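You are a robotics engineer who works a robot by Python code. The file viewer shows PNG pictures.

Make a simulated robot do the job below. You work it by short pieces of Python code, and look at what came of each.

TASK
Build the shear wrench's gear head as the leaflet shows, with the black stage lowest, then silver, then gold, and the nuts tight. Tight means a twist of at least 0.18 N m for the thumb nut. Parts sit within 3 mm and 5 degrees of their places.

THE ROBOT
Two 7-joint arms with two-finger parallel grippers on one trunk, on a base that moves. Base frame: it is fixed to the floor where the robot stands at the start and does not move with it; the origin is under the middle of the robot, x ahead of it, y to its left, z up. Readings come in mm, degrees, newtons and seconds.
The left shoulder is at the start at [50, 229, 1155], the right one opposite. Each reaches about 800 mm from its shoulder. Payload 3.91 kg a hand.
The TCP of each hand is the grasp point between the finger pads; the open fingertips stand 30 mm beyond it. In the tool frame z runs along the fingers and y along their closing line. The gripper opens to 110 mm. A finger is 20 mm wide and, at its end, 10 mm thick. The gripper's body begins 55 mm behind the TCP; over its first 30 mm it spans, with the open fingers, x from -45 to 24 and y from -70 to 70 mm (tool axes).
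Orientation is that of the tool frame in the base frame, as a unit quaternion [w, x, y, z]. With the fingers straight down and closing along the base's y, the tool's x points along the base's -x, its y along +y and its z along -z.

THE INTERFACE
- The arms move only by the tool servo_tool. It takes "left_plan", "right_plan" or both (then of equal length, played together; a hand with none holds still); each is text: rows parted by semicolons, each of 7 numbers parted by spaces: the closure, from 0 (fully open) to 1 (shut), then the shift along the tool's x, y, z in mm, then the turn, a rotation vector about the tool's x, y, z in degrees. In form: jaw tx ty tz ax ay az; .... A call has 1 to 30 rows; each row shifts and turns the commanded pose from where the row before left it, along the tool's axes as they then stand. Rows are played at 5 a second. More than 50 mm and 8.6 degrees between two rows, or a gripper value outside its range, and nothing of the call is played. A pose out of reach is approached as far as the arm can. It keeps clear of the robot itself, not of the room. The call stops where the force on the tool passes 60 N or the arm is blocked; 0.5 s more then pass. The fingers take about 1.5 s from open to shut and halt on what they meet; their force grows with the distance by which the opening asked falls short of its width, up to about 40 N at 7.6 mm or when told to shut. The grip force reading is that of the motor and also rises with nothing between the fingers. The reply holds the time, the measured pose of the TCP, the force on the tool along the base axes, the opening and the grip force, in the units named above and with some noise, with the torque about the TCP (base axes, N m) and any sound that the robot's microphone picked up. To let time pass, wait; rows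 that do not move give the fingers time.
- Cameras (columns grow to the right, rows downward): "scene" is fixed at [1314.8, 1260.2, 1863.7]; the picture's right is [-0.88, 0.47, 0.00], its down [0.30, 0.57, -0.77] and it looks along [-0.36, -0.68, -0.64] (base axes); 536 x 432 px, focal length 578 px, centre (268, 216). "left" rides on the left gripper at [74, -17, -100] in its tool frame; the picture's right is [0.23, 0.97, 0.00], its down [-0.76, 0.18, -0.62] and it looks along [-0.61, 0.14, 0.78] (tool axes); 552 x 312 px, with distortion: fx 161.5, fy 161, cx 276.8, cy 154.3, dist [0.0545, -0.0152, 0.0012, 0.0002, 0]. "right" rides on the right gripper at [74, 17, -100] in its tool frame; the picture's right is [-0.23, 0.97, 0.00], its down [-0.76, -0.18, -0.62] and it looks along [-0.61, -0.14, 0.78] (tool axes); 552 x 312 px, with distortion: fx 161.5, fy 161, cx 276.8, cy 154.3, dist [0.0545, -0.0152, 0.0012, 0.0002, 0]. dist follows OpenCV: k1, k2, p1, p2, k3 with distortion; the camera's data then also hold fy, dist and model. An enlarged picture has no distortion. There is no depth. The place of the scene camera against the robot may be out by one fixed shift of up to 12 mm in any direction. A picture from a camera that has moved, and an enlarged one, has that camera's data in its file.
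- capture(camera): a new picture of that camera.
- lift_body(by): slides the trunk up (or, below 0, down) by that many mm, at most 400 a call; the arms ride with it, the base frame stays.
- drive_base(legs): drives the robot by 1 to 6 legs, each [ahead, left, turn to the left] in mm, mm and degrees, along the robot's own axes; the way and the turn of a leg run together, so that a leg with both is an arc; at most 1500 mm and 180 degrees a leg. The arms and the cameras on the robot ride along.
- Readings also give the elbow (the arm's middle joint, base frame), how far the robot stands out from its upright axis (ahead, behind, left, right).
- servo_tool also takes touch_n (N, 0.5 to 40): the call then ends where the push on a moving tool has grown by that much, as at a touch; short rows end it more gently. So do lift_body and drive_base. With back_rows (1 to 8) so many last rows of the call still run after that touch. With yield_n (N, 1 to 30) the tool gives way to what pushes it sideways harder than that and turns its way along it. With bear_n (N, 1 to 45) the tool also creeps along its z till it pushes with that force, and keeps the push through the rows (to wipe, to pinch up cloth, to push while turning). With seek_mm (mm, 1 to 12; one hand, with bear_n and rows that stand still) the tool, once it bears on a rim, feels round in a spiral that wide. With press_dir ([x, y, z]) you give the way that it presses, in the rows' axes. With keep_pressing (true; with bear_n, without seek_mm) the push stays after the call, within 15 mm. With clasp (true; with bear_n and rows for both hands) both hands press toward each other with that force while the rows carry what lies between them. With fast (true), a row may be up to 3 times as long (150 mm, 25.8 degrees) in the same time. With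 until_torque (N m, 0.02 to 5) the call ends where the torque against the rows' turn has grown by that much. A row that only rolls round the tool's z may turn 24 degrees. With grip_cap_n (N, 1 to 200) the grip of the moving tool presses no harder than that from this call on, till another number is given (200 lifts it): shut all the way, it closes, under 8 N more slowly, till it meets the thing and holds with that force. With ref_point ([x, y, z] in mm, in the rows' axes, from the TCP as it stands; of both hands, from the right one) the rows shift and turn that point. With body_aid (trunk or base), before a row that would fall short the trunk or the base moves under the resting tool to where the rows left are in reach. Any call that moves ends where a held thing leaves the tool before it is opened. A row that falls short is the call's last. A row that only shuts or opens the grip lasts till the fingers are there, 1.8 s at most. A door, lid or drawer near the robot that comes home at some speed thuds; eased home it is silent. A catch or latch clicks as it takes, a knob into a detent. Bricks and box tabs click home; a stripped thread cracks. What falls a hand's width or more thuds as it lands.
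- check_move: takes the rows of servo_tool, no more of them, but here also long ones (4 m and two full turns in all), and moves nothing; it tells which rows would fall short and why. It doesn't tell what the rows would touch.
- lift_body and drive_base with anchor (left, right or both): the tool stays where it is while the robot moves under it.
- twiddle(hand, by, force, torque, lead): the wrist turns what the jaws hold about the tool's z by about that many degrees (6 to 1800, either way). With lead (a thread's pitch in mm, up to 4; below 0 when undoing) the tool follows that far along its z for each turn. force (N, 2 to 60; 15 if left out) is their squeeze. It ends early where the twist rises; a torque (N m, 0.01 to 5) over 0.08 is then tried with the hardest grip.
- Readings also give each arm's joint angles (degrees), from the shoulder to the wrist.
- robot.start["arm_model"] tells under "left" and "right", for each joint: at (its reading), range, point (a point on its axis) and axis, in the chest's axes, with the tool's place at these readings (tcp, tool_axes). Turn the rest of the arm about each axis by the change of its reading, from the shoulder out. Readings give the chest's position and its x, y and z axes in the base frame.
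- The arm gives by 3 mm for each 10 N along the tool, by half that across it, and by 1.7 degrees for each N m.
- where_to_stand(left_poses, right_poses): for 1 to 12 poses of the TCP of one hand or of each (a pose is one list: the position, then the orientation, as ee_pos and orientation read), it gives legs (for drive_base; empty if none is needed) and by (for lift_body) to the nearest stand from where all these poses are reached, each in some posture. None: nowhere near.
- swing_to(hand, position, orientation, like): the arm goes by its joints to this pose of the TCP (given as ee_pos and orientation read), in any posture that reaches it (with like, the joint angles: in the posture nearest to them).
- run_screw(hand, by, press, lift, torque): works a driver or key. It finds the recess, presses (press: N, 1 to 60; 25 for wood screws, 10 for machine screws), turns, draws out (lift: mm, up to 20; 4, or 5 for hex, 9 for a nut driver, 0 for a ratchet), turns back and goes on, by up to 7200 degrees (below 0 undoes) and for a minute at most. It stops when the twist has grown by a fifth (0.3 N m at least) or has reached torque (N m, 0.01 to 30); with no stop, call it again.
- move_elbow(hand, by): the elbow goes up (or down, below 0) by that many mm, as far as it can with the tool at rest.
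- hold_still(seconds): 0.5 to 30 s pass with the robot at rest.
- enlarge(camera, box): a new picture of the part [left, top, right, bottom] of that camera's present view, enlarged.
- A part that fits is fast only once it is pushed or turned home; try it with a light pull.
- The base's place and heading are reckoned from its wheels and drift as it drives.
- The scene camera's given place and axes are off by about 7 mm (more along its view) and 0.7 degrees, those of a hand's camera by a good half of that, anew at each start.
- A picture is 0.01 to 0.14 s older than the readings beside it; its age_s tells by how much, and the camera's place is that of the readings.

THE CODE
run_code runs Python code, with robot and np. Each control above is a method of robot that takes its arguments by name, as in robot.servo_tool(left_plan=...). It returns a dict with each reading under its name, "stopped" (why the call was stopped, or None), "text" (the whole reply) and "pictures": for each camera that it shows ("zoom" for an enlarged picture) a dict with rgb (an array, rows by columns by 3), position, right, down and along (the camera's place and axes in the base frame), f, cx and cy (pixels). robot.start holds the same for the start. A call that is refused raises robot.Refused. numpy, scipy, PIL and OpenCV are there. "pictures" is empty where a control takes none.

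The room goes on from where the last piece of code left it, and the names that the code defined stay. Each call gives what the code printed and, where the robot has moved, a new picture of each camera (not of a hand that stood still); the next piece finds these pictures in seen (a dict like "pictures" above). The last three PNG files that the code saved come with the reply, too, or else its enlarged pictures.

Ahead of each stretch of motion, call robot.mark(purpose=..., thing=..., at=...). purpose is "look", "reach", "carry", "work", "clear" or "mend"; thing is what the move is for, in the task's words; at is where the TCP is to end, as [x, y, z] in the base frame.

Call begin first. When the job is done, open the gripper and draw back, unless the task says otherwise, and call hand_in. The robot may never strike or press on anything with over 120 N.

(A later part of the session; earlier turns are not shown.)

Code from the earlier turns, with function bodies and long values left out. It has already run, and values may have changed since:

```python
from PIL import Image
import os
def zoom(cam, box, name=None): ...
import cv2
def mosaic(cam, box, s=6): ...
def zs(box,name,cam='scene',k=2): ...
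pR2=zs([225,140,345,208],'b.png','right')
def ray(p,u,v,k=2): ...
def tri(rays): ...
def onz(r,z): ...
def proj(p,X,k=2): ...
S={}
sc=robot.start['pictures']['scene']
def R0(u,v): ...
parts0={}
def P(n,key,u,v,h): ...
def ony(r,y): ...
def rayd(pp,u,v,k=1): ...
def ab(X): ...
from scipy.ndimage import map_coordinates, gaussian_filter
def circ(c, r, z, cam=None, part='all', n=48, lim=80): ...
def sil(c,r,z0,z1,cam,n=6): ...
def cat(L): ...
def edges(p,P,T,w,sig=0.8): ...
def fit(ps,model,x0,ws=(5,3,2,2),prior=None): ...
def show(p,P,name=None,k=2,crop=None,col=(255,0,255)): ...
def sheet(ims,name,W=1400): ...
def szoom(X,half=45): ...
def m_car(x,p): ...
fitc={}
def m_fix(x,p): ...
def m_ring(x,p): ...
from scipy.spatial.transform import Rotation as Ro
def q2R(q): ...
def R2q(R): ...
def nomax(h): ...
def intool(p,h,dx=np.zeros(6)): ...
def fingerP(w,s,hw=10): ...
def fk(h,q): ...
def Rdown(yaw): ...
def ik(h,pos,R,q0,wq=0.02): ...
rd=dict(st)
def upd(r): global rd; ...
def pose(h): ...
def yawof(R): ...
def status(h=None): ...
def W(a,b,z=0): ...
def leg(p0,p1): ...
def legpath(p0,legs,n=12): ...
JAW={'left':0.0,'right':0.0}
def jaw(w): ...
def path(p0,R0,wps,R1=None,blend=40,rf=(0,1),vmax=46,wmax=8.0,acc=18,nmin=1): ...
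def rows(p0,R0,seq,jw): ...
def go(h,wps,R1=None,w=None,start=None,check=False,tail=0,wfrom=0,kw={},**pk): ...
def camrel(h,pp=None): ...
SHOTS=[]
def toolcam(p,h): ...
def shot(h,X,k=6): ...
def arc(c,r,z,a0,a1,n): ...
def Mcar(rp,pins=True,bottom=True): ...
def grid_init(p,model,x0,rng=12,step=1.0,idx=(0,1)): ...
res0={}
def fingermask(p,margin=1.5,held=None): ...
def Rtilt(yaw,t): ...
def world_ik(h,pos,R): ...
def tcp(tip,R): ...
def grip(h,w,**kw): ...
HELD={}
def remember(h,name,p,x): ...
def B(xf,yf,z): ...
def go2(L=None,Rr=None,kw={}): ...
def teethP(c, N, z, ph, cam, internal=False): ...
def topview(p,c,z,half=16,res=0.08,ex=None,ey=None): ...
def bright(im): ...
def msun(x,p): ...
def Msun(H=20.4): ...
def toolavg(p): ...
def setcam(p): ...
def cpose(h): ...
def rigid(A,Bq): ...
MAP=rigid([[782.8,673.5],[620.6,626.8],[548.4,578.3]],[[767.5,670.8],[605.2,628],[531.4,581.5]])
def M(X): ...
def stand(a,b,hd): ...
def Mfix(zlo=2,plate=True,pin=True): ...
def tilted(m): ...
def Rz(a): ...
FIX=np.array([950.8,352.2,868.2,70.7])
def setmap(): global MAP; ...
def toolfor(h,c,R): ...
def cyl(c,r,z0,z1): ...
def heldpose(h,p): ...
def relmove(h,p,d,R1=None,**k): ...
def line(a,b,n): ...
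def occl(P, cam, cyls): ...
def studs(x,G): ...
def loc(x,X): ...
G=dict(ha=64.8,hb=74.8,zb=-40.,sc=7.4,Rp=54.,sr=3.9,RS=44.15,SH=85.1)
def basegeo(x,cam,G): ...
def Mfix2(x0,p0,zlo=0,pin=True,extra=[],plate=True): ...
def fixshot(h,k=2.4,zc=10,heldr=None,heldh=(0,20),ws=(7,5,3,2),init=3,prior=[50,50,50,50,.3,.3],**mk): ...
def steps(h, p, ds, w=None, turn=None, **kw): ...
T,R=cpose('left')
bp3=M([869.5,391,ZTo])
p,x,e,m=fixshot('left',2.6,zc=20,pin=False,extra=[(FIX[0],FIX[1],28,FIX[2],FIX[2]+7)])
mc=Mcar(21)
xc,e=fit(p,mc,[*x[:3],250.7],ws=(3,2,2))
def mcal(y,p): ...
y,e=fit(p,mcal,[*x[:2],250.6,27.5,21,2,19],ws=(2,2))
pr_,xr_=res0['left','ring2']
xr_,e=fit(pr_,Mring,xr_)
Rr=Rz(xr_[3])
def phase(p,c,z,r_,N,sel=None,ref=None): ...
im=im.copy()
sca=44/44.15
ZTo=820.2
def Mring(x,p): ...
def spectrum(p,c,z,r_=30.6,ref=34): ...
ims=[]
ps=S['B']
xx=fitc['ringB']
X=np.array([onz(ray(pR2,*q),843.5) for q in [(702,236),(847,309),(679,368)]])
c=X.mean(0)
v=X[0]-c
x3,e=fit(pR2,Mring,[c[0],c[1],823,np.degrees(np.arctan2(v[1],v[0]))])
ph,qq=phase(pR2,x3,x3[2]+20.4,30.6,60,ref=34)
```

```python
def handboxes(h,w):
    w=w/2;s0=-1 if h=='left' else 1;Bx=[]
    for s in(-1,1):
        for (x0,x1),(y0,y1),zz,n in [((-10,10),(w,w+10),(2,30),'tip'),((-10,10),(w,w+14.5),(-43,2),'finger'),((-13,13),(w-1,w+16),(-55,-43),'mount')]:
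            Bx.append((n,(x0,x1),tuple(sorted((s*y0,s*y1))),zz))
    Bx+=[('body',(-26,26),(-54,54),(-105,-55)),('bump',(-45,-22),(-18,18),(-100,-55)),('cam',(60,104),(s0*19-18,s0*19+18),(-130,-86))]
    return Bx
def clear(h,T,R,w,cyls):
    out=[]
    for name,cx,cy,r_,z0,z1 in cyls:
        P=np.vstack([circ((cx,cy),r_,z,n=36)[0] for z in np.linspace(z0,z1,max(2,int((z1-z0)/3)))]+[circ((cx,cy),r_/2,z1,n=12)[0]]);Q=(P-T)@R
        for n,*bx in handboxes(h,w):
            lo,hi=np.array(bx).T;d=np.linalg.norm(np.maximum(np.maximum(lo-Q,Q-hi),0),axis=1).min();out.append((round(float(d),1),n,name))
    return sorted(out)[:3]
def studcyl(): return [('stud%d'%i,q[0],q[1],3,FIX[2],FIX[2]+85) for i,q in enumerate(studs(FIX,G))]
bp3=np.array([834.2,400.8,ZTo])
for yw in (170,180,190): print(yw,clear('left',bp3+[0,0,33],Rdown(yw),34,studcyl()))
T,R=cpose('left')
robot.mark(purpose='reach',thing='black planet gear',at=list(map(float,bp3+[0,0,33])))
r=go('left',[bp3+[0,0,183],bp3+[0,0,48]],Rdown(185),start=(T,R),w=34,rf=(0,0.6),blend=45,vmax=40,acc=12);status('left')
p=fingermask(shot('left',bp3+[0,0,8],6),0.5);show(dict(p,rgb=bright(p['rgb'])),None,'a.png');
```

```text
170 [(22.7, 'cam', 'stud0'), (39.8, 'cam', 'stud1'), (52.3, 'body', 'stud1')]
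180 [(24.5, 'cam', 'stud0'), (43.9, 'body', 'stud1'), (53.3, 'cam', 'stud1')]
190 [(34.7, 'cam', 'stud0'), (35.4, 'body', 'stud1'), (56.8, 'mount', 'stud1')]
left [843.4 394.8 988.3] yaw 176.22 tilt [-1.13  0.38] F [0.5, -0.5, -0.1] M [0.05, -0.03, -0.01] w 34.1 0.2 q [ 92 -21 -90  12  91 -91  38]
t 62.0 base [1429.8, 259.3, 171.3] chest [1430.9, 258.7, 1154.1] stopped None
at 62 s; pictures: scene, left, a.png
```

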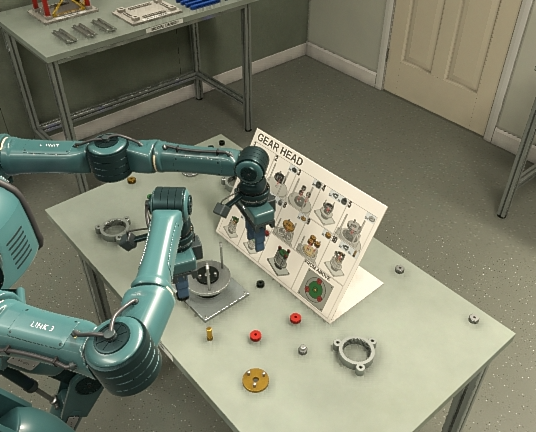

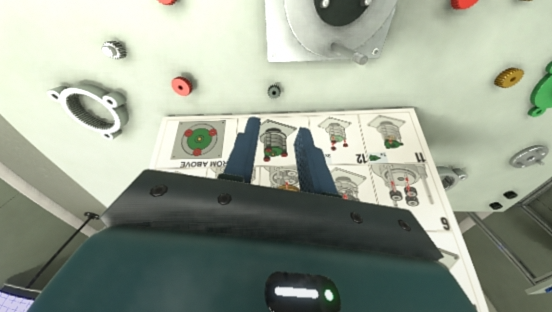

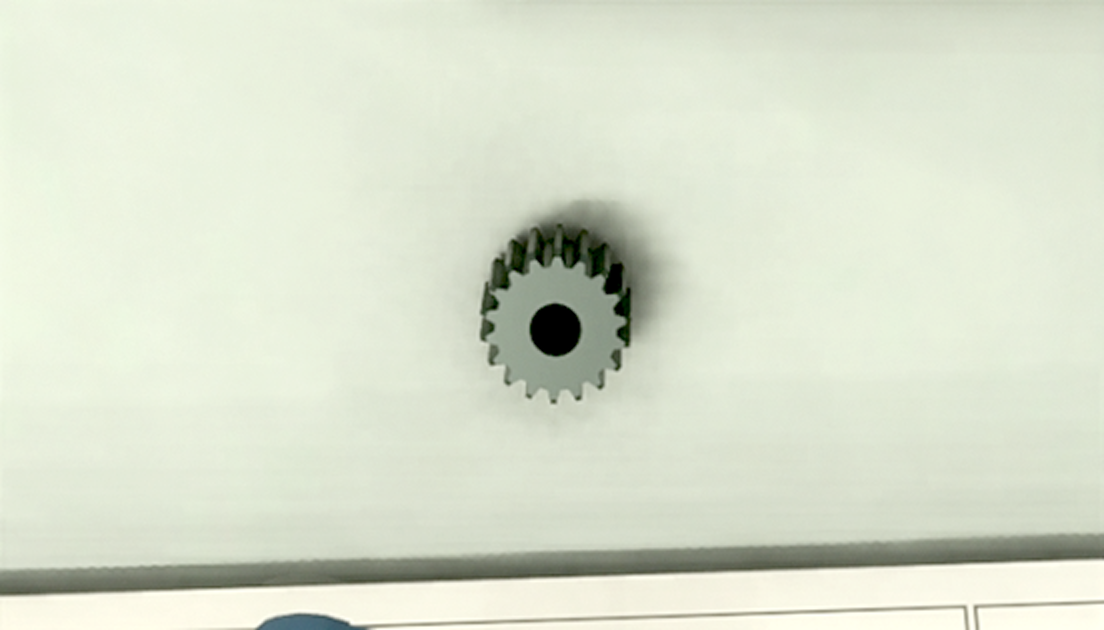

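```python
print(r['text'][-900:])
p=zs([0,150,300,432],'a.png');PS2=p
def tab(X):
    v=Rz(-(FIX[3]+119.7))@(np.r_[X[0],X[1],0]-np.r_[FIX[:2],0]);return v[:2]
def untab(a,b,z=0): return Rz(FIX[3]+119.7)@np.array([a,b,z])+np.r_[FIX[:2],0]
print(tab(rd['robot x, y, heading']),rd['robot x, y, heading'][2]-FIX[3]-119.7)
for n in ['bp1','bp2']:
    X=M(parts0[n]);X[2]=853
    for yw in (170,):
        print(n,X,robot.where_to_stand(left_poses=[[*map(float,X),*R2q(Rdown(yw))]])['text'])
```

```text
e: 0.2
left_joint angles: [92.5, -20.6, -89.8, 11.9, 90.6, -91.0, 37.5]
left_elbow: [1086.3, 210.6, 1164.5]
left hand out of reach, approached as far as the arm can: row 8 (row 8: joint 2 at its end (1 is at the shoulder); short by 23.0 mm and 8.0 degrees)
right_ee_pos: [1060.1, 491.6, 1037.5]
right_orientation: [0.0, 0.997, -0.081, -0.001]
right_contact_force: [-0.2, -0.5, 0.1]
right_moment: [-0.01, 0.01, 0.01]
right_gripper_width: 10.6
right_finger_force: 28.0
right_joint angles: [103.7, 47.2, -92.1, 114.6, -78.3, 93.3, -111.9]
right_elbow: [1233.6, 736.7, 1205.3]
left joints allow a turn about the tool's z of: [210.0, -130.0]
trunk travel left (down, up): [-375.0, 128.0]
robot x, y, heading: [1429.8, 259.3, 171.3]
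stands out: [646.0, 295.0, 295.0, 502.0]
chest position: [1430.9, 258.7, 1154.1]
chest axes: [[-0.9881, 0.154, -0.0001], [-0.154, -0.9881, -0.0006], [-0.0002, -0.0005, 1.0]]
[-454.85  178.67] -19.019999999999996
bp1 [ 634.97 -212.55  853.  ] legs: [[300.0, 825.0, 0.0], [0.0, 0.0, -30.0]]
by: -100.0
bp2 [ 679.59 -203.1   853.  ] legs: [[300.0, 825.0, 0.0], [0.0, 0.0, -30.0]]
by: 0.0
at 62 s; pictures: scene, a.png
```

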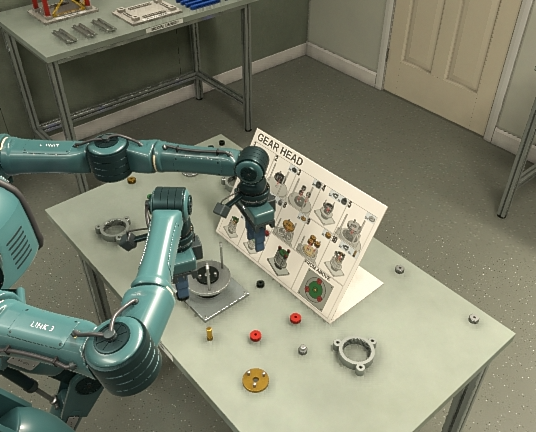

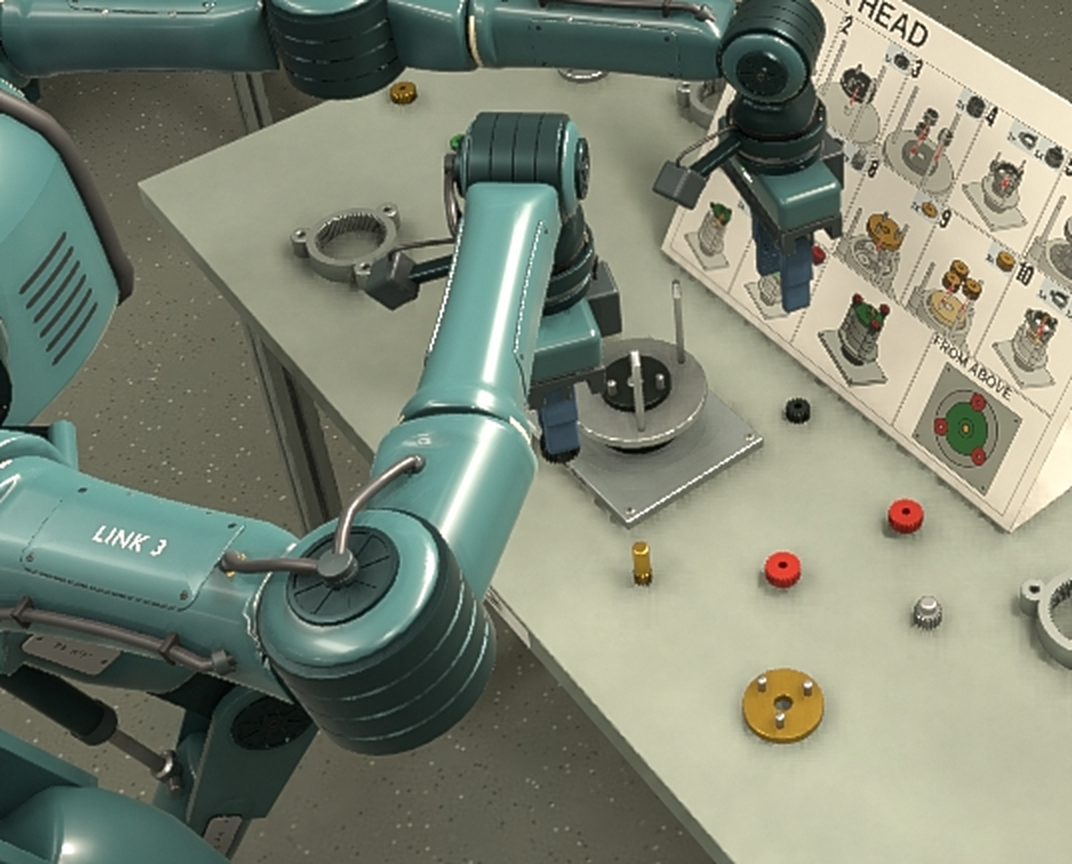

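```python
p0=dict(position=sc['position'],right=sc['right'],down=sc['down'],along=sc['along'])
# the first zoom of the robot at the start: box [320,0,536,290]
pz=zoom('scene',[320,0,536,290])
def torobot(r_):
    o,d=r_;o=M(o);d=np.r_[MAP[0]@d[:2],d[2]];bx,by,th=rd['robot x, y, heading'];Rm=Rz(-th)
    return Rm@(o-[bx,by,0]),Rm@d
o,d=torobot(ray(PS2,275,720));mir=np.array([1,-1,1])
print('knee cap',tri([(o*mir,d*mir),ray(pz,706,741)]))
o,d=torobot(ray(PS2,128,290));print('chest low',tri([(o*mir,d*mir),ray(pz,680,200)]))
for y in (170,200,230): print(y,'hip',ony(ray(pz,908,452),y))
for q in [(790,470),(770,500),(740,560),(715,620)]: print('left thigh front edge',[ony(ray(pz,*q),y).round() for y in (90,120)])
for q in [(700,295),(660,350),(625,405),(600,450)]: print('right thigh outer front',[ony(ray(pz,*q),y).round() for y in (-170,-200)])
Image.fromarray(np.zeros((4,4,3),np.uint8)).save('z.png');os.remove('z.png')
p=zs([60,230,200,400],'a.png')
```

```text
knee cap (array([158.79, 100.94, 527.54]), [109.5, 109.5])
chest low (array([ 159.58,   -1.07, 1069.3 ]), [2.5, 2.5])
170 hip [-78.8  170.   786.25]
200 hip [-40.44 200.   815.9 ]
230 hip [ -2.09 230.   845.56]
left thigh front edge [array([ 12.,  90., 743.]), array([ 45., 120., 772.])]
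left thigh front edge [array([ 33.,  90., 708.]), array([ 66., 120., 738.])]
left thigh front edge [array([ 61.,  90., 631.]), array([ 93., 120., 662.])]
left thigh front edge [array([ 81.,  90., 547.]), array([112., 120., 581.])]
right thigh outer front [array([ -50., -170.,  827.]), array([ -79., -200.,  806.])]
right thigh outer front [array([  -0., -170.,  764.]), array([ -28., -200.,  741.])]
right thigh outer front [array([  43., -170.,  696.]), array([  16., -200.,  672.])]
right thigh outer front [array([  73., -170.,  638.]), array([  47., -200.,  612.])]
at 62 s; pictures: a.png
```

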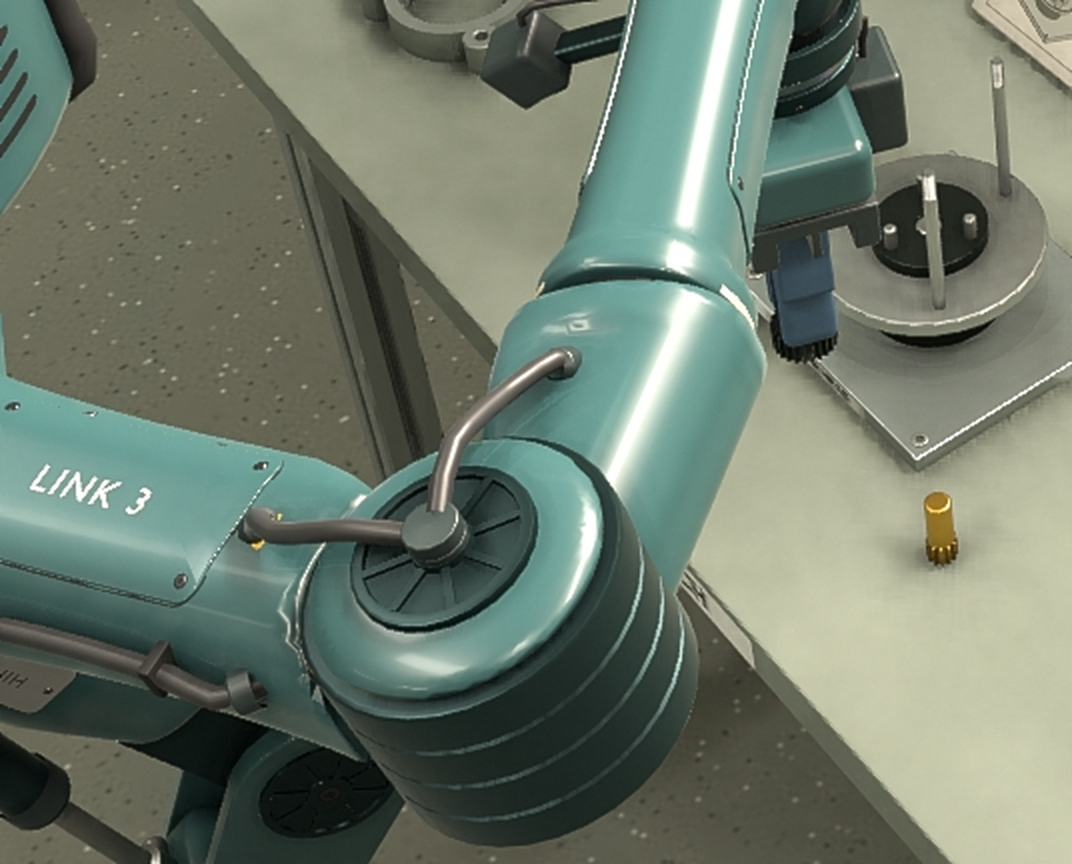

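```python
def stand(a,b,hd): return [*untab(a,b)[:2],FIX[3]+119.7+hd]
lg=leg(rd['robot x, y, heading'],stand(-325,210,-25));print(lg)
robot.mark(purpose='reach',thing='black planet gear',at=list(map(float,bp3+[0,0,33])))
r=upd(robot.drive_base(legs=[lg],anchor='both'));status();print(r['text'][:300])
p,x,e,m=fixshot('right',3,zc=20,pin=False,init=8,extra=[(FIX[0],FIX[1],28,FIX[2],FIX[2]+7)]);print(x,e)
show(p,m(x,p)[0],'a.png');
```

```text
[108.7, 77.7, -5.98]
left [843.6 395.8 988. ] yaw 175.76 tilt [-1.14  0.16] F [0.2, 0.0, 0.0] M [-0.02, -0.02, -0.02] w 34.1 0.1 q [ 93  -2 -90  63  92 -90  75]
right [1060.6  492.4 1036.4] yaw 170.36 tilt [-0.24 -0.09] F [-0.3, 0.2, 0.4] M [0.04, 0.0, -0.02] w 10.6 27.9 q [ 104   60  -90  133  -76   94 -112]
t 67.9 base [1321.5, 212.0, 165.7] chest [1321.9, 210.4, 1156.9] stopped stopped in leg 1: the robot was blocked (the scanner: something stands in the base's way); the commanded pose is now the measured one
clock: 67.9
left_ee_pos: [843.6, 395.8, 988.0]
left_orientation: [-0.001, 0.999, -0.037, -0.01]
left_contact_force: [0.2, 0.0, 0.0]
left_moment: [-0.02, -0.02, -0.02]
left_gripper_width: 34.1
left_finger_force: 0.1
left_joint angles: [92.8, -1.5, -90.3, 63.1, 91.5, -90.4, 74.7]
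left_elbow: [923.1, 1
[951.6  352.31 869.21  70.72   0.     0.12] 0.24634773944215585
at 68 s; pictures: scene, a.png
```

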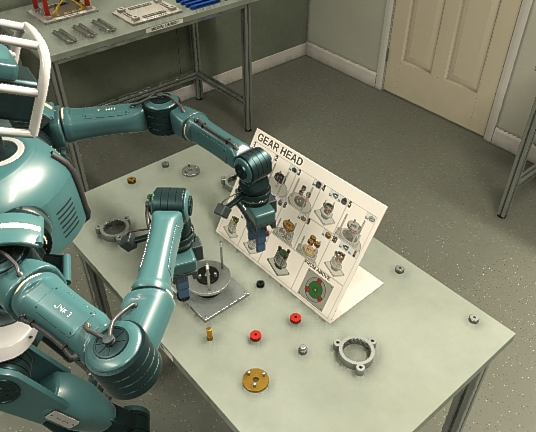

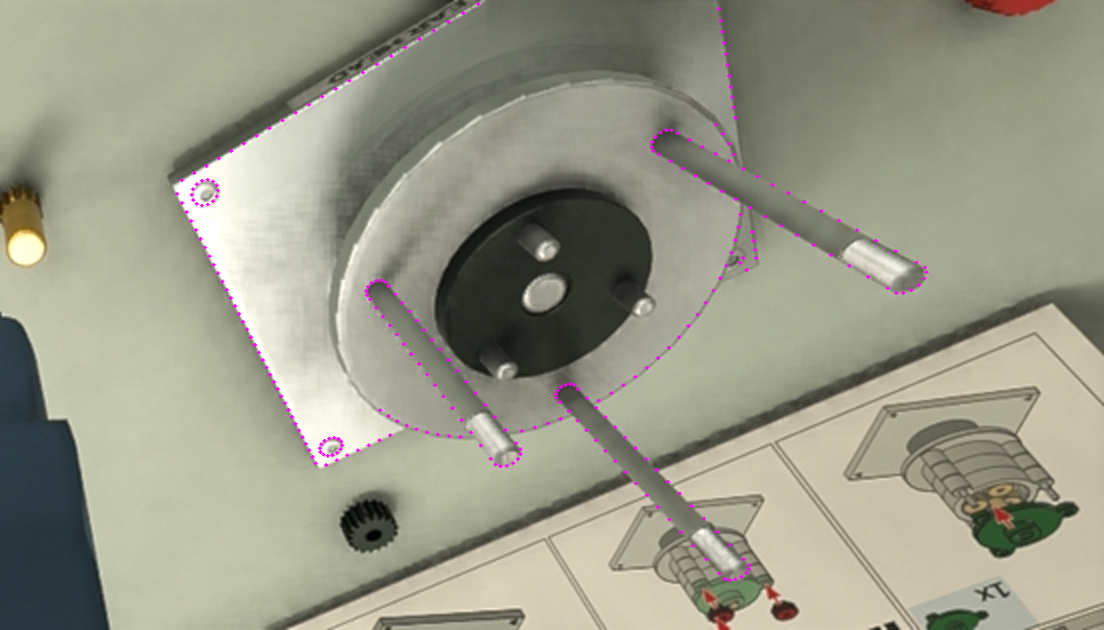

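```python
FIX[:]=[951.0,352.8,869.2,70.7];setmap()
_go=go
def go(h,wps,R1=None,start=None,force=False,**k):
    start=start if start is not None else cpose(h)
    kk={a:b for a,b in k.items() if a!='kw'}
    t=_go(h,wps,R1,start=start,check=True,**kk)
    if 'every row is in reach' not in t and not force: raise RuntimeError(t)
    return _go(h,wps,R1,start=start,**k)
TG=dict(dr=-1.25,dt=1.0,h0=0.62,sl=0.3,rh=3.3,H=12.0)
def Mgear(N,x0,p0,hole=True,T_=TG,bottom=True,top=True):
    cam=p0['position'];a0=np.arctan2(cam[1]-x0[1],cam[0]-x0[0])
    aa=np.radians(x0[3])+2*np.pi*np.arange(N)/N;near=np.cos(aa-a0)
    def m(x,p,T_=T_):
        a=np.radians(x[3])+2*np.pi*np.arange(N)/N;c=np.array([x[0],x[1],x[2]]);L=[]
        er=np.stack([np.cos(a),np.sin(a),0*a],1);et=np.stack([-np.sin(a),np.cos(a),0*a],1);Z=np.array([0,0,T_['H']])
        if top:
            for s in(-1,1):
                for d in(-0.8,-0.3):
                    t=er-s*et*T_['sl'];L.append((c+Z+er*(N/2+d)+et*s*(T_['h0']-T_['sl']*d),t/np.linalg.norm(t,axis=1)[:,None]))
            b=a+np.pi/N;L.append((c+Z+np.stack([np.cos(b),np.sin(b),0*b],1)*(N/2+T_['dr']),np.stack([-np.sin(b),np.cos(b),0*b],1)))
        if bottom:
            k=near>0.45
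            for s in(-1,1):
                t=er-s*et*T_['sl'];L.append(((c+er*(N/2+.45)+et*s*(T_['h0']-T_['sl']*.45))[k],(t/np.linalg.norm(t,axis=1)[:,None])[k]))
            L.append(((c+er*(N/2+T_['dt']))[k],et[k]))
        if hole: L.append(circ(c,T_['rh'],x[2]+T_['H'],n=28))
        return cat(L)
    return m
def Mhole(x,p): return circ(x,3.3,x[2]+12,n=28)
def findgear(p,N,X,rng=5,prior=[50,50,0.5,50]):
    def mh(x,p): return cat([circ(x,3.3,x[2]+12,n=28),circ(x,N/2+0.3,x[2]+11.5,p['position'],'far',n=30)])
    x=grid_init(p,mh,X,rng,0.33);x,e=fit(p,Mhole,x,ws=(3,2),prior=[50,50,.01])
    ph,qq=phase(p,x,x[2]+12,N/2-0.5,N,ref=N/2-2.5)
    x=np.r_[x,ph];m=Mgear(N,x,p);x,e=fit(p,m,x,ws=(2,1.5,1.5),prior=prior);return x,e,m
p=fingermask(shot('left',bp3+[0,0,8],6),0.5);x,e,m=findgear(p,18,bp3);print(x,e)
robot.mark(purpose='reach',thing='black planet gear',at=list(map(float,x[:3]+[0,0,33])))
r=go('left',[x[:3]+[0,0,130],x[:3]+[0,0,47]],Rdown(183),rf=(0,0.6),blend=45,vmax=36,acc=10);status('left')
p=fingermask(shot('left',x[:3]+[0,0,8],6),0.5);x,e,m=findgear(p,18,x[:3]);print(x,e,p['T'])
show(dict(p,rgb=bright(p['rgb'])),m(x,p)[0],'a.png',k=5,crop=80);
```

```text
[832.21 398.9  813.74   7.04] 0.24701452606095314
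left [833.5 401.1 861.5] yaw -177.02 tilt [0. 0.] F [0.0, 0.4, -0.7] M [-0.01, 0.02, -0.01] w 34.1 0.1 q [ 80  -5 -96  53  85 -80  76]
t 69.4 base [1321.5, 212.0, 165.7] chest [1321.6, 210.9, 1159.0] stopped None
[834.08 398.56 814.78   7.14] 0.2585538772240626 [834.27 399.57 861.8 ]
at 69 s; pictures: scene, left, a.png
```

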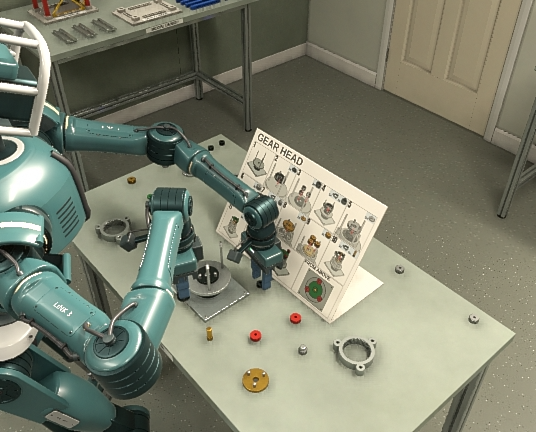

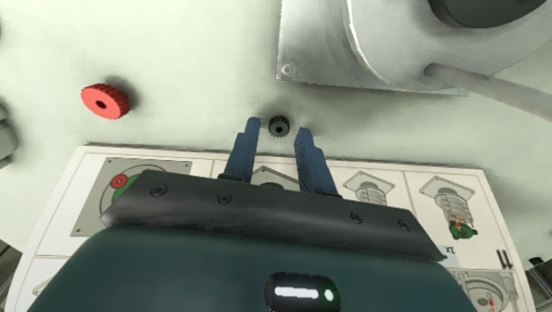

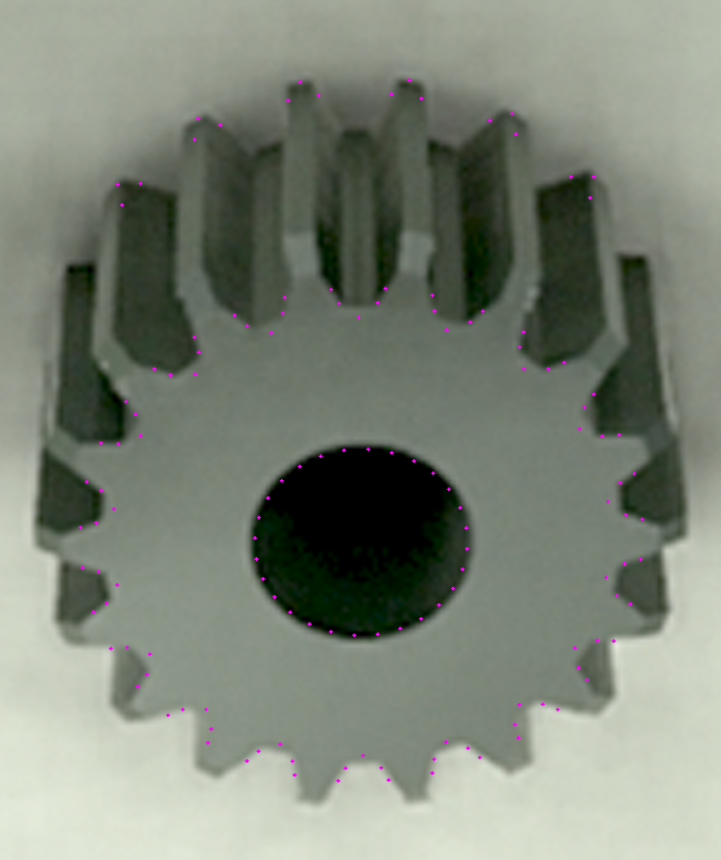

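```python
tk=['dr','dt','h0','sl','rh','H'];Y=[]
for q in SHOTS[-2:]:
    xx,e=fit(q,Mhole,grid_init(q,Mhole,[835,400,ZTo],4,.3),ws=(3,2),prior=[50,50,.01]);xx=np.r_[xx,7.1]
    m=Mgear(18,xx,q)
    mm=lambda y,p: m(y[:4],p,dict(zip(tk,y[4:])))
    y,e=fit(q,mm,np.r_[xx,[-1.0,1,.55,.3,3.3,12]],ws=(2.5,2,1.5,1.5),prior=[50,50,.001,50,1,1,1,1,1,1]);print(y,e);Y.append(y)
TG.update(zip(tk,Y[1][4:]));print(TG)
show(dict(p,rgb=bright(p['rgb'])),mm(y,p)[0],'a.png',k=5,crop=80);
```

```text
[834.17 399.12 820.2    7.07  -1.13   0.8    0.55   0.21   3.26  11.22] 0.21475412473280237
[836.93 399.45 820.2    7.21  -1.24   1.     0.4    0.37   3.3   11.78] 0.12860676385504646
{'dr': np.float64(-1.238116619058152), 'dt': np.float64(1.0), 'h0': np.float64(0.39936477168882406), 'sl': np.float64(0.3697966435410964), 'rh': np.float64(3.3040865379800506), 'H': np.float64(11.780734296646115)}
at 69 s; pictures: a.png
```

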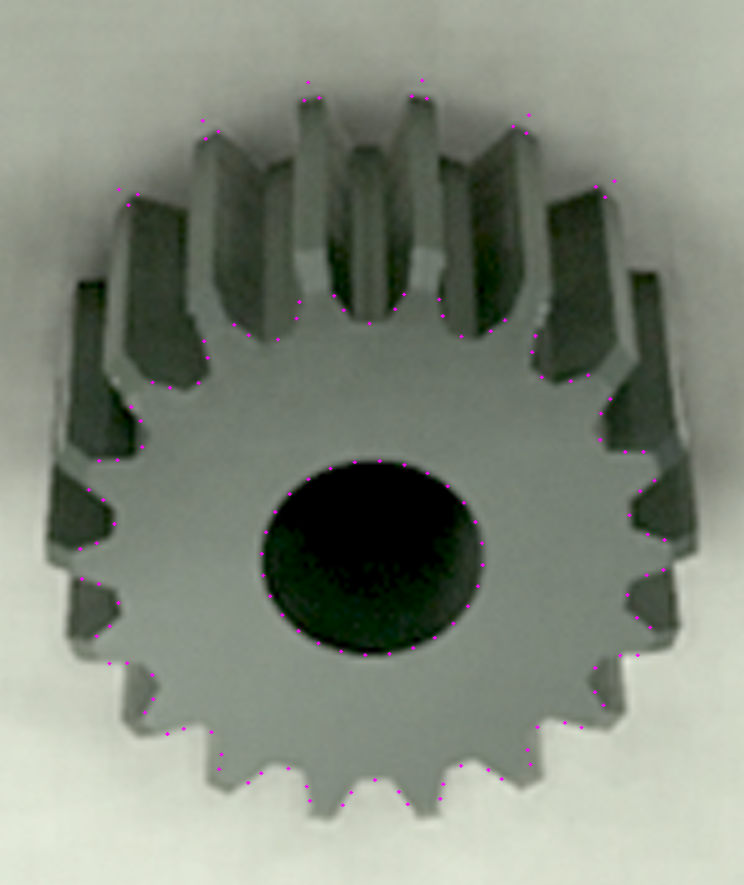

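```python
TG=dict(dr=-1.25,dt=1.0,h0=0.43,sl=0.35,rh=3.3,H=11.9,zb=0.95)
def Mgear(N,x0,p0,hole=True,bottom=True):
    cam=p0['position'];a0=np.arctan2(cam[1]-x0[1],cam[0]-x0[0])
    aa=np.radians(x0[3])+2*np.pi*np.arange(N)/N;near=np.cos(aa-a0)
    def m(x,p,T_=None):
        T_=T_ or TG
        a=np.radians(x[3])+2*np.pi*np.arange(N)/N;c=np.array([x[0],x[1],x[2]]);L=[]
        er=np.stack([np.cos(a),np.sin(a),0*a],1);et=np.stack([-np.sin(a),np.cos(a),0*a],1);Z=np.array([0,0,T_['H']])
        for s in(-1,1):
            for d in(-0.8,-0.3):
                t=er-s*et*T_['sl'];L.append((c+Z+er*(N/2+d)+et*s*(T_['h0']-T_['sl']*d),t/np.linalg.norm(t,axis=1)[:,None]))
        b=a+np.pi/N
        for _ in range(2): L.append((c+Z+np.stack([np.cos(b),np.sin(b),0*b],1)*(N/2+T_['dr']),np.stack([-np.sin(b),np.cos(b),0*b],1)))
        if hole: L.append(circ(c,T_['rh'],x[2]+T_['H'],n=36))
        return cat(L)
    return m
x,e,m=findgear(p,18,[836.9,399.4,ZTo],2,prior=[50,50,50,50]);print('free z',x,e)
x,e,m=findgear(p,18,[836.9,399.4,ZTo],2,prior=[50,50,.02,50]);print(x,e)
def down_and_grip(h,p,tgt,w,R1=None,vmax=6):
    seq=path(p['T'],p['R'],[tgt],R1,vmax=vmax,acc=4);rr=rows(p['T'],p['R'],seq,JAW[h]);JAW[h]=jaw(w)
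    rr+=['%.4f 0 0 0 0 0 0'%JAW[h]]
    return upd(robot.servo_tool(**{h+'_plan':'; '.join(rr)}))
r=down_and_grip('left',p,x[:3]+[0,0,33],14.5);status('left')
p=fingermask(shot('left',x[:3]+[0,0,8],6),0.3);x1,e,m=findgear(p,18,x[:3],2,prior=[50,50,50,50]);print('free z',x1,e,p['R'].T@(x1[:3]-p['T']))
x,e,m=findgear(p,18,x[:3],2,prior=[50,50,.02,50]);print(x,e,p['R'].T@(x[:3]-p['T']))
show(dict(p,rgb=bright(p['rgb'])),m(x,p)[0],'a.png',k=4,crop=120);
```

```text
free z [836.93 399.45 820.09   7.17] 0.01196282225067099
[836.99 399.47 820.2    7.16] 0.017992743614677502
left [836.  399.9 851.6] yaw -177.14 tilt [ 0.   -0.11] F [0.1, -0.5, 0.4] M [0.03, 0.0, 0.0] w 17.0 8.4 q [ 79  -5 -96  53  85 -79  76]
t 70.6 base [1321.5, 212.0, 165.7] chest [1321.6, 210.9, 1159.0] stopped None
free z [835.39 400.01 818.72   7.4 ] 0.1977796142625582 [-0.96 -0.03 33.39]
[836.29 400.3  820.2    7.38] 0.2711696849541259 [-0.05 -0.27 31.91]
at 71 s; pictures: scene, left, a.png
```

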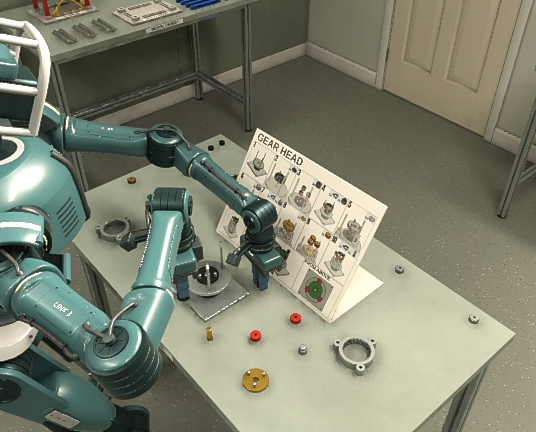

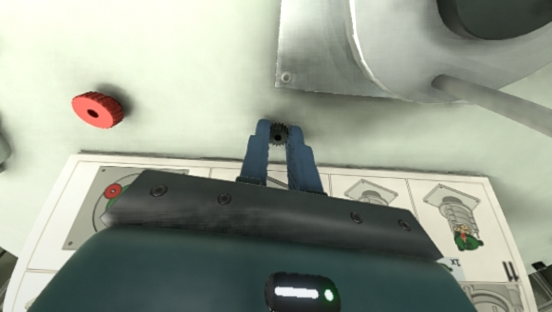

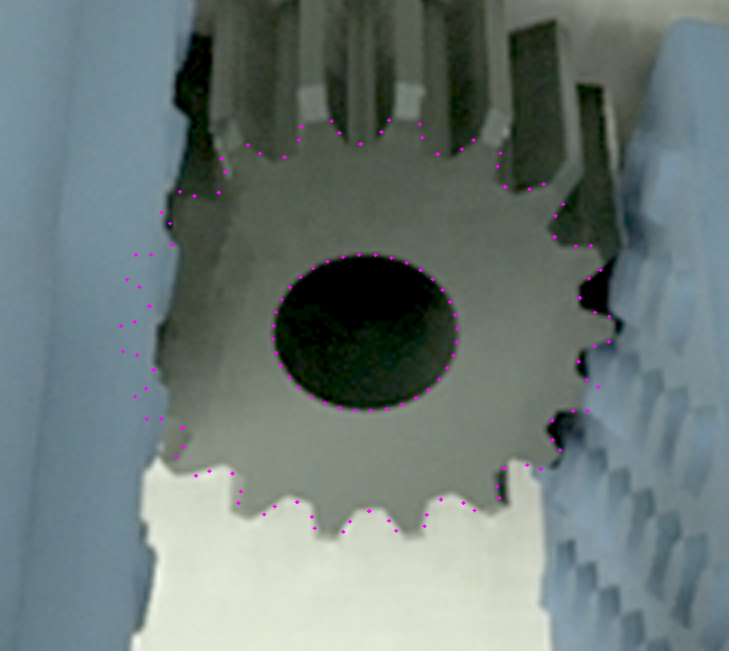

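```python
def path(p0,R0,wps,R1=None,blend=40,rf=(0,1),vmax=46,wmax=8.0,acc=16,nmin=1,tol=1.5,vend=None):
    pts=[np.array(p0,float)]+[np.array(w,float) for w in wps]
    D=[pts[0]];V=[vmax]
    def straight(a,b):
        n=max(int(np.linalg.norm(b-a)/1.0),4)
        for t in np.linspace(0,1,n+1)[1:]: D.append(a+(b-a)*t);V.append(vmax)
    for i in range(1,len(pts)):
        if i<len(pts)-1:
            a=pts[i]-pts[i-1];b=pts[i+1]-pts[i];la,lb=np.linalg.norm(a)+1e-9,np.linalg.norm(b)+1e-9
            bl=blend[i-1] if isinstance(blend,(list,tuple)) else blend
            ra=min(bl,la*(0.95 if i==1 else .5));rb=min(bl,lb*(0.95 if i==len(pts)-2 else .5))
            A=pts[i]-a/la*ra;B_=pts[i]+b/lb*rb;straight(D[-1],A)
            for t in np.linspace(0,1,40)[1:]:
                D.append((1-t)**2*A+2*t*(1-t)*pts[i]+t*t*B_)
                d1=2*(1-t)*(pts[i]-A)+2*t*(B_-pts[i]);d2=2*(A-2*pts[i]+B_)
                rho=np.linalg.norm(d1)**3/(np.linalg.norm(np.cross(d1,d2))+1e-9);V.append(min(vmax,max(np.sqrt(8*rho*tol),3)))
        else: straight(D[-1],pts[i])
    D=np.array(D);V=np.array(V,float);ds=np.linalg.norm(np.diff(D,axis=0),axis=1)+1e-6;s=np.r_[0,np.cumsum(ds)];Lp=s[-1]
    R1=R0 if R1 is None else R1
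    rv=Ro.from_matrix(R1@R0.T).as_rotvec();ang=np.degrees(np.linalg.norm(rv))
    if ang>1e-3:
        k=(s/Lp>=rf[0]-.02)&(s/Lp<=rf[1]+.02);V[k]=np.minimum(V[k],wmax*(rf[1]-rf[0])*Lp/ang)
    V[0]=min(V[0],acc/2);V[-1]=min(V[-1],vend or acc/3)
    for i in range(1,len(V)): V[i]=min(V[i],np.sqrt(V[i-1]**2+2*acc*ds[i-1]))
    for i in range(len(V)-2,-1,-1): V[i]=min(V[i],np.sqrt(V[i+1]**2+2*acc*0.7*ds[i]))
    t=np.r_[0,np.cumsum(ds/((V[1:]+V[:-1])/2))];n=max(int(np.ceil(t[-1]-1e-6)),nmin)
    u=np.interp(np.arange(1,n+1)/n*t[-1],t,s);fr=np.clip((u/Lp-rf[0])/(rf[1]-rf[0]),0,1)
    P=np.stack([np.interp(u,s,D[:,j]) for j in range(3)],1)
    return [(P[j],Ro.from_rotvec(rv*fr[j]).as_matrix()@R0) for j in range(n)]
remember('left','bp',p,[*(p['T']+p['R']@[-0.85,0,33.2]),7.4])
RINGT=1.95
def planet_phase(theta,N,fixang):
    eps=(fixang+RINGT+3-theta+3)%6-3
    return theta+eps*60/N
def toolR(h,ph,N,yaw_pref):
    # tool orientation that holds the part level with teeth at ph, nearest to yaw_pref
    H=HELD[h];R0=Rz(ph)@H['R'].T;k=np.round(((yaw_pref-yawof(R0)+180)%360-180)/(360/N));return Rz(k*360/N)@R0
def pinxy(c,rp,th): return np.array(c[:2])+rp*np.array([np.cos(np.radians(th)),np.sin(np.radians(th))])
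CAR=FIX[3]+60.05
thA=CAR
Rp=toolR('left',planet_phase(thA,18,FIX[3]),18,178);print(yawof(Rp))
pa=pinxy(FIX,21,thA);tg=toolfor('left',[*pa,FIX[2]+24],Rp)
def pincyl(rp,z,ths): return [('pin',*pinxy(FIX,rp,t),3,z,z+12) for t in ths]
print(clear('left',toolfor('left',[*pa,FIX[2]+7],Rp),Rp,26,studcyl()+pincyl(21,FIX[2]+7,[CAR+120,CAR+240])))
T,R=p['T'],p['R'];ZS=FIX[2]+85+33+22
robot.mark(purpose='carry',thing='black planet gear',at=list(map(float,tg-[0,0,17])))
r=go('left',[[T[0],T[1],ZS],[tg[0],tg[1],ZS],tg],Rp,start=(T,R),w=12,rf=(0.2,0.7),blend=[45,28]);status('left')
```

```text
-177.44968831346398
[(10.0, 'tip', 'pin'), (10.2, 'body', 'stud0'), (10.4, 'bump', 'stud1')]
left [938.5 367.6 925.6] yaw -177.14 tilt [0. 0.] F [-0.2, 0.0, -0.5] M [0.0, 0.0, 0.02] w 16.2 21.7 q [ 87   5 -94  89  87 -86 101]
t 73.6 base [1321.5, 212.0, 165.7] chest [1321.5, 211.1, 1157.7] stopped None
at 74 s; pictures: scene, left
```

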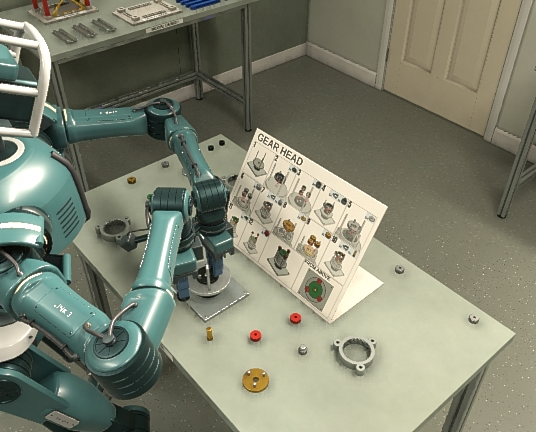

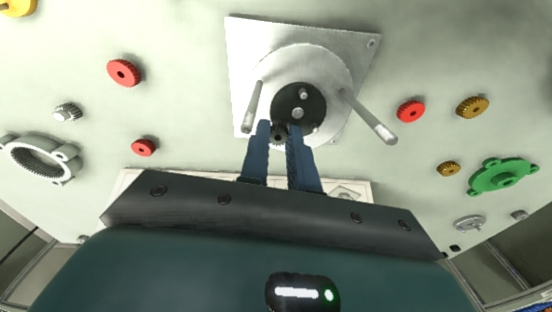

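```python
def Mcar(rp,pins=(0,1,2),bottom=True,hole=True):
    if pins is True: pins=(0,1,2)
    def m(x,p):
        cx,cy,z,ang=x[:4];c=(cx,cy);cam=p['position']
        L=[circ(c,27.5,z+6.6,cam,'far',n=72,lim=88)]
        if hole: L.append(circ(c,6.4,z+6.9,n=24))
        if bottom: L.append(circ(c,27.5,z+0.4,cam,'near',n=60))
        for i in pins:
            a=np.radians(ang+120*i);q=(cx+rp*np.cos(a),cy+rp*np.sin(a))
            L+=[sil(q,2.95,z+8,z+17,cam),circ(q,2.95,z+7,cam,'near',n=14),circ(q,2.95,z+17.7,cam,'far',n=14,lim=80)]
        return cat(L)
    return m
def visible(m,x0,p0,cyls):
    ok=occl(m(np.array(x0,float),p0)[0]+[0,0,.02],p0['position'],cyls)
    def mm(x,p):
        P,T=m(x,p);return P[ok],T[ok]
    return mm
def studocc(x): return [(q[0],q[1],4,x[2],x[2]+86) for q in studs(x,G)]
def heldgear(h,N):
    c,a,_=heldpose(h,setcam(dict(h=h,tool_cam=toolcam(robot.capture(camera=h)['pictures'][h],h),tool_rd=pose(h))))
    p=fingermask(shot(h,c+[0,0,8],6),0.5);x=np.r_[c,a];m=Mgear(N,x,p);x,e=fit(p,m,x,ws=(3,2,1.5,1.5),prior=[50,50,0.3,50]);return p,x,e,m
pg,xg,e,mg=heldgear('left',18);print('gear',xg,e,pg['R'].T@(xg[:3]-pg['T']))
p,x,e,m=fixshot('left',2.0,zc=0,heldr=10,heldh=(0,12),pin=False,extra=[(FIX[0],FIX[1],28,FIX[2],FIX[2]+7)]);print('fix',x,e)
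pc=fingermask(shot('left',x[:3]+[0,0,10],4),1,cyl(xg,11,xg[2],xg[2]+12))
mc=visible(Mcar(21,hole=False),[*x[:3],CAR],pc,studocc(x));xc,e=fit(pc,mc,[*x[:3],CAR],ws=(3,2,2),prior=[50,50,0.1,50]);print('car',xc,e)
print('need',np.r_[pinxy(xc,21,xc[3]),xc[2]+19]-xg[:3],'phase err',(planet_phase(xc[3],18,x[3])-xg[3]+10)%20-10)
pr=shot('right',FIX[:3]+[0,0,20],6)
sheet([show(p,m(x,p)[0]),show(pc,np.vstack([mc(xc,pc)[0],mg(xg,pc)[0]])),show(pr,None)],'a.png',1200)
```

```text
gear [937.49 367.59 892.41   7.42] 0.19077994941708654 [-0.84 -0.04 33.23]
fix [952.05 351.69 867.82  70.57   0.04   0.1 ] 0.22998700544202424
car [951.72 351.43 868.44 130.69] 0.24705585844068953
need [ 0.54 -0.23 -4.96] phase err -0.6292587420165603
at 74 s; pictures: a.png
```

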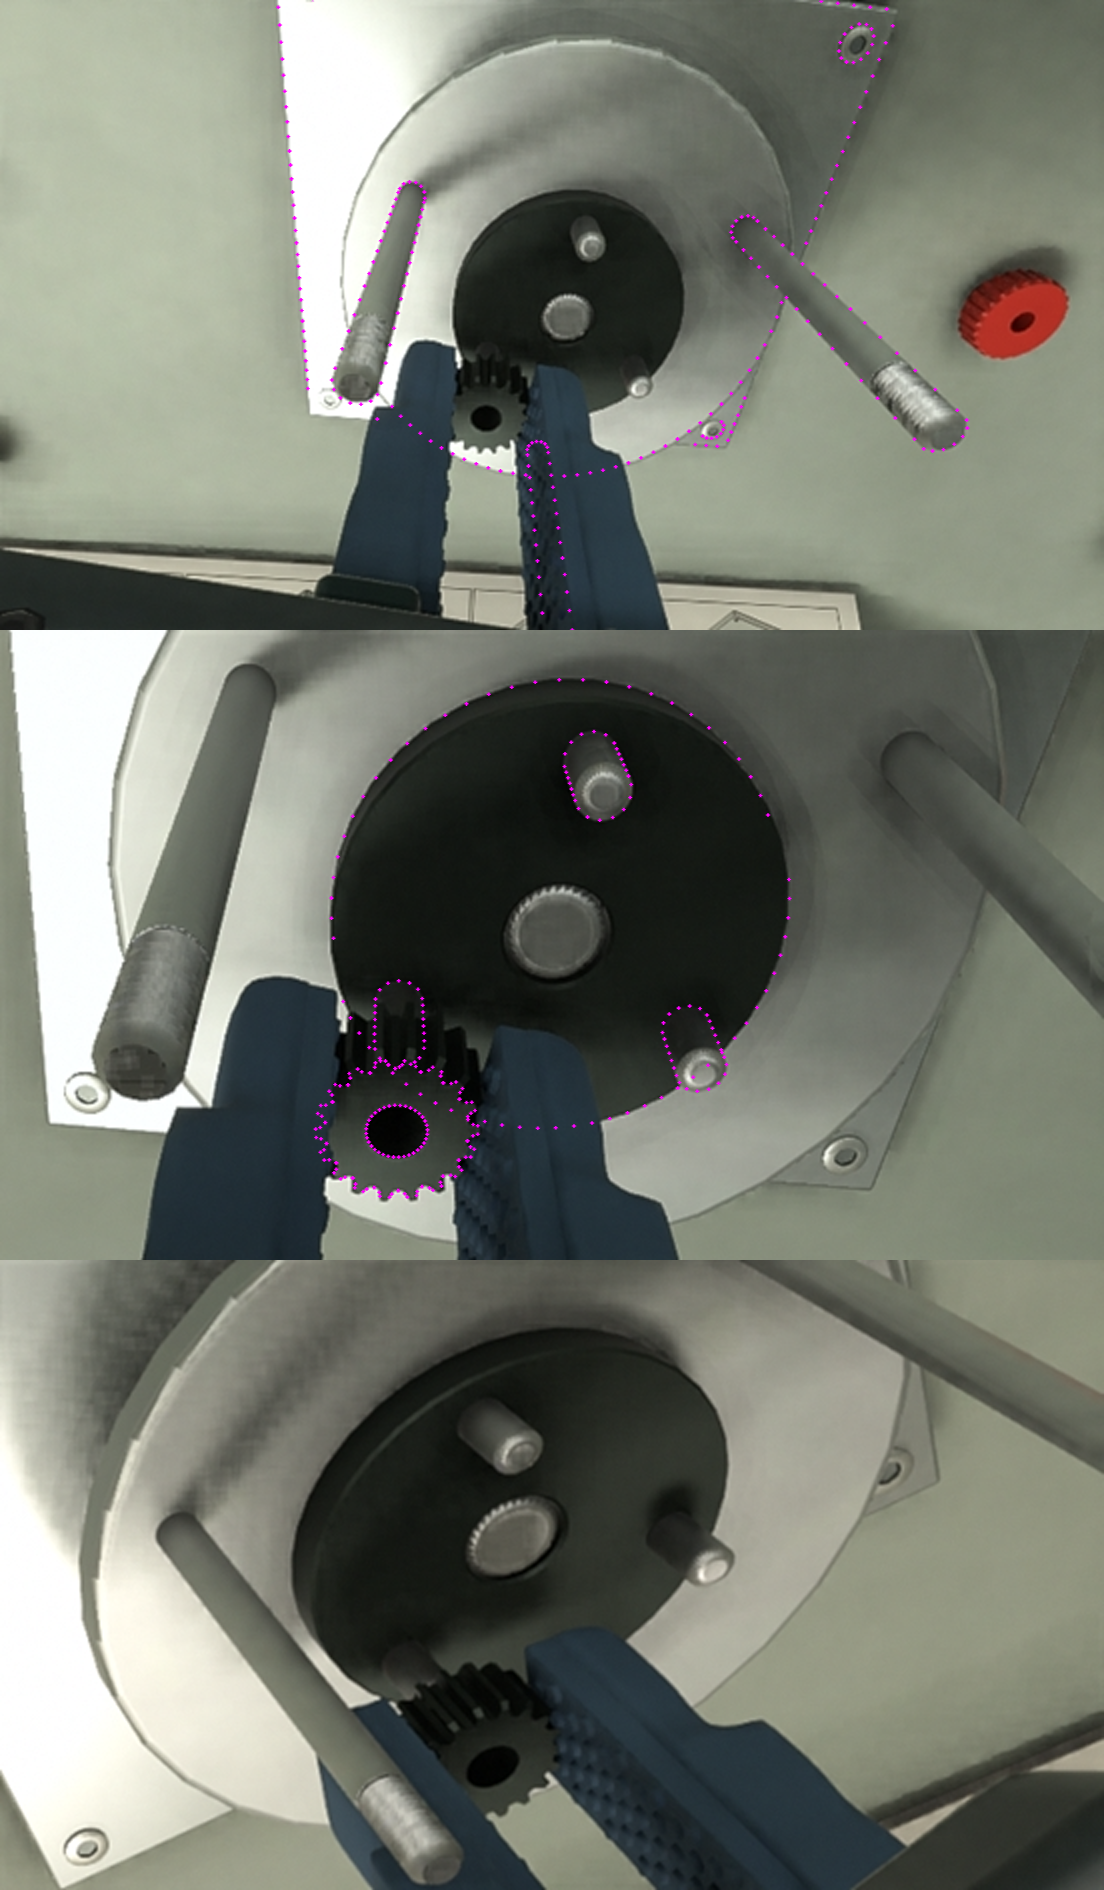

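```python
def frameT(x):
    Rt=Ro.from_rotvec(np.radians([x[4],x[5],0])).as_matrix() if len(x)>5 else np.eye(3)
    return np.array(x[:3]),Rt@Rz(x[3])
def infix(x,X): c,Rf=frameT(x);return Rf.T@(np.array(X)-c)
pr2,xr,e,mr=fixshot('right',3,zc=20,pin=False,init=2,extra=[(FIX[0],FIX[1],28,FIX[2],FIX[2]+7),(pa[0],pa[1],30,FIX[2]+24,FIX[2]+200)]);print(xr,e)
c,Rf=frameT(xr);g0=c+Rf@infix(x,xg[:3])
xh,e=fit(pr,Mhole,g0,ws=(4,3,2),prior=[50,50,.01]);print(xh-g0,e)
def fray(x,cam,X): o=infix(x,cam);d=infix(x,X)-o;return o,d/np.linalg.norm(d)
print(tri([fray(x,pg['position'],xg[:3]+[0,0,12]),fray(xr,pr['position'],xh+[0,0,12])]),infix(x,xg[:3]+[0,0,12]))
mc2=visible(Mcar(21,pins=(1,2),hole=False),[*xr[:3],CAR],pr,studocc(xr)+[(pa[0],pa[1],22,FIX[2]+24,FIX[2]+200)]);xc2,e=fit(pr,mc2,[*xr[:3],CAR],ws=(3,2,2),prior=[50,50,0.03,50])
print('car in fix',infix(xr,xc2[:3]),xc2[3]-xr[3],infix(x,xc[:3]),xc[3]-x[3])
print('pin in fix',infix(xr,np.r_[pinxy(xc2,21,xc2[3]),xc2[2]+19]),infix(x,np.r_[pinxy(xc,21,xc[3]),xc[2]+19]))
```

```text
[951.74 352.3  869.02  70.83   0.07  -0.03] 0.22938979191723968
[ 0.32  0.13 -0.  ] 0.2323001055448971
(array([ 9.77, 19.51, 35.59]), [0.1, 0.1]) [10.16 19.08 36.55]
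car in fix [-0.75  0.45  0.  ] 59.945628812390694 [-0.35  0.22  0.63] 60.11771023417788
pin in fix [ 9.79 18.62 18.99] [10.11 18.47 19.59]
at 74 s; pictures: 168_zoom.png
```

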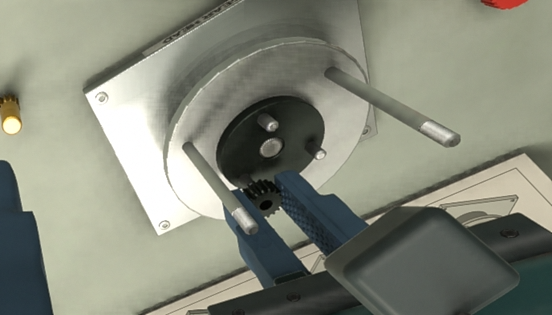

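```python
r=steps('left',p,[[.7,-.25,-1.5],[0,0,-1.8]]+[[0,0,-1.5]]*2+[[0,0,-2.5]]*3+[[0,0,-1.5]]*3,turn=[-0.5]+[0]*9,touch_n=4);status('left')
def check_planet(h,N,rp,zc,heldr,car=None,**fk_):
    pg,xg,e,mg=heldgear(h,N)
    p,x,e2,m=fixshot(h,2.0,zc=zc,heldr=heldr,heldh=(0,12),pin=False,**fk_)
    print('gear in fix',infix(x,xg[:3]),'r %.2f'%np.linalg.norm(infix(x,xg[:3])[:2]),'tool',pg['R'].T@(xg[:3]-pg['T']),e,e2)
    return pg,xg,p,x
pg,xg,p,x=check_planet('left',18,21,0,10,extra=[(FIX[0],FIX[1],28,FIX[2],FIX[2]+7)])
show(pg,None,'a.png');
```

```text
left [938.2 367.5 909.7] yaw -177.82 tilt [-0.    0.11] F [0.1, 0.2, -0.2] M [0.0, 0.01, 0.02] w 16.2 21.7 q [ 86   5 -96  89  86 -84 101]
t 76.4 base [1321.5, 212.1, 165.7] chest [1323.1, 210.8, 1158.9] stopped stopped in row 10 (left hand): the force on the tool changed by as much as was asked; the commanded pose now lies on the row's line, as far along as the tool got
gear in fix [10.6  17.92  8.73] r 20.82 tool [-0.8  -0.03 33.18] 0.24635010138951619 0.2133366878055005
at 76 s; pictures: scene, left, a.png
```

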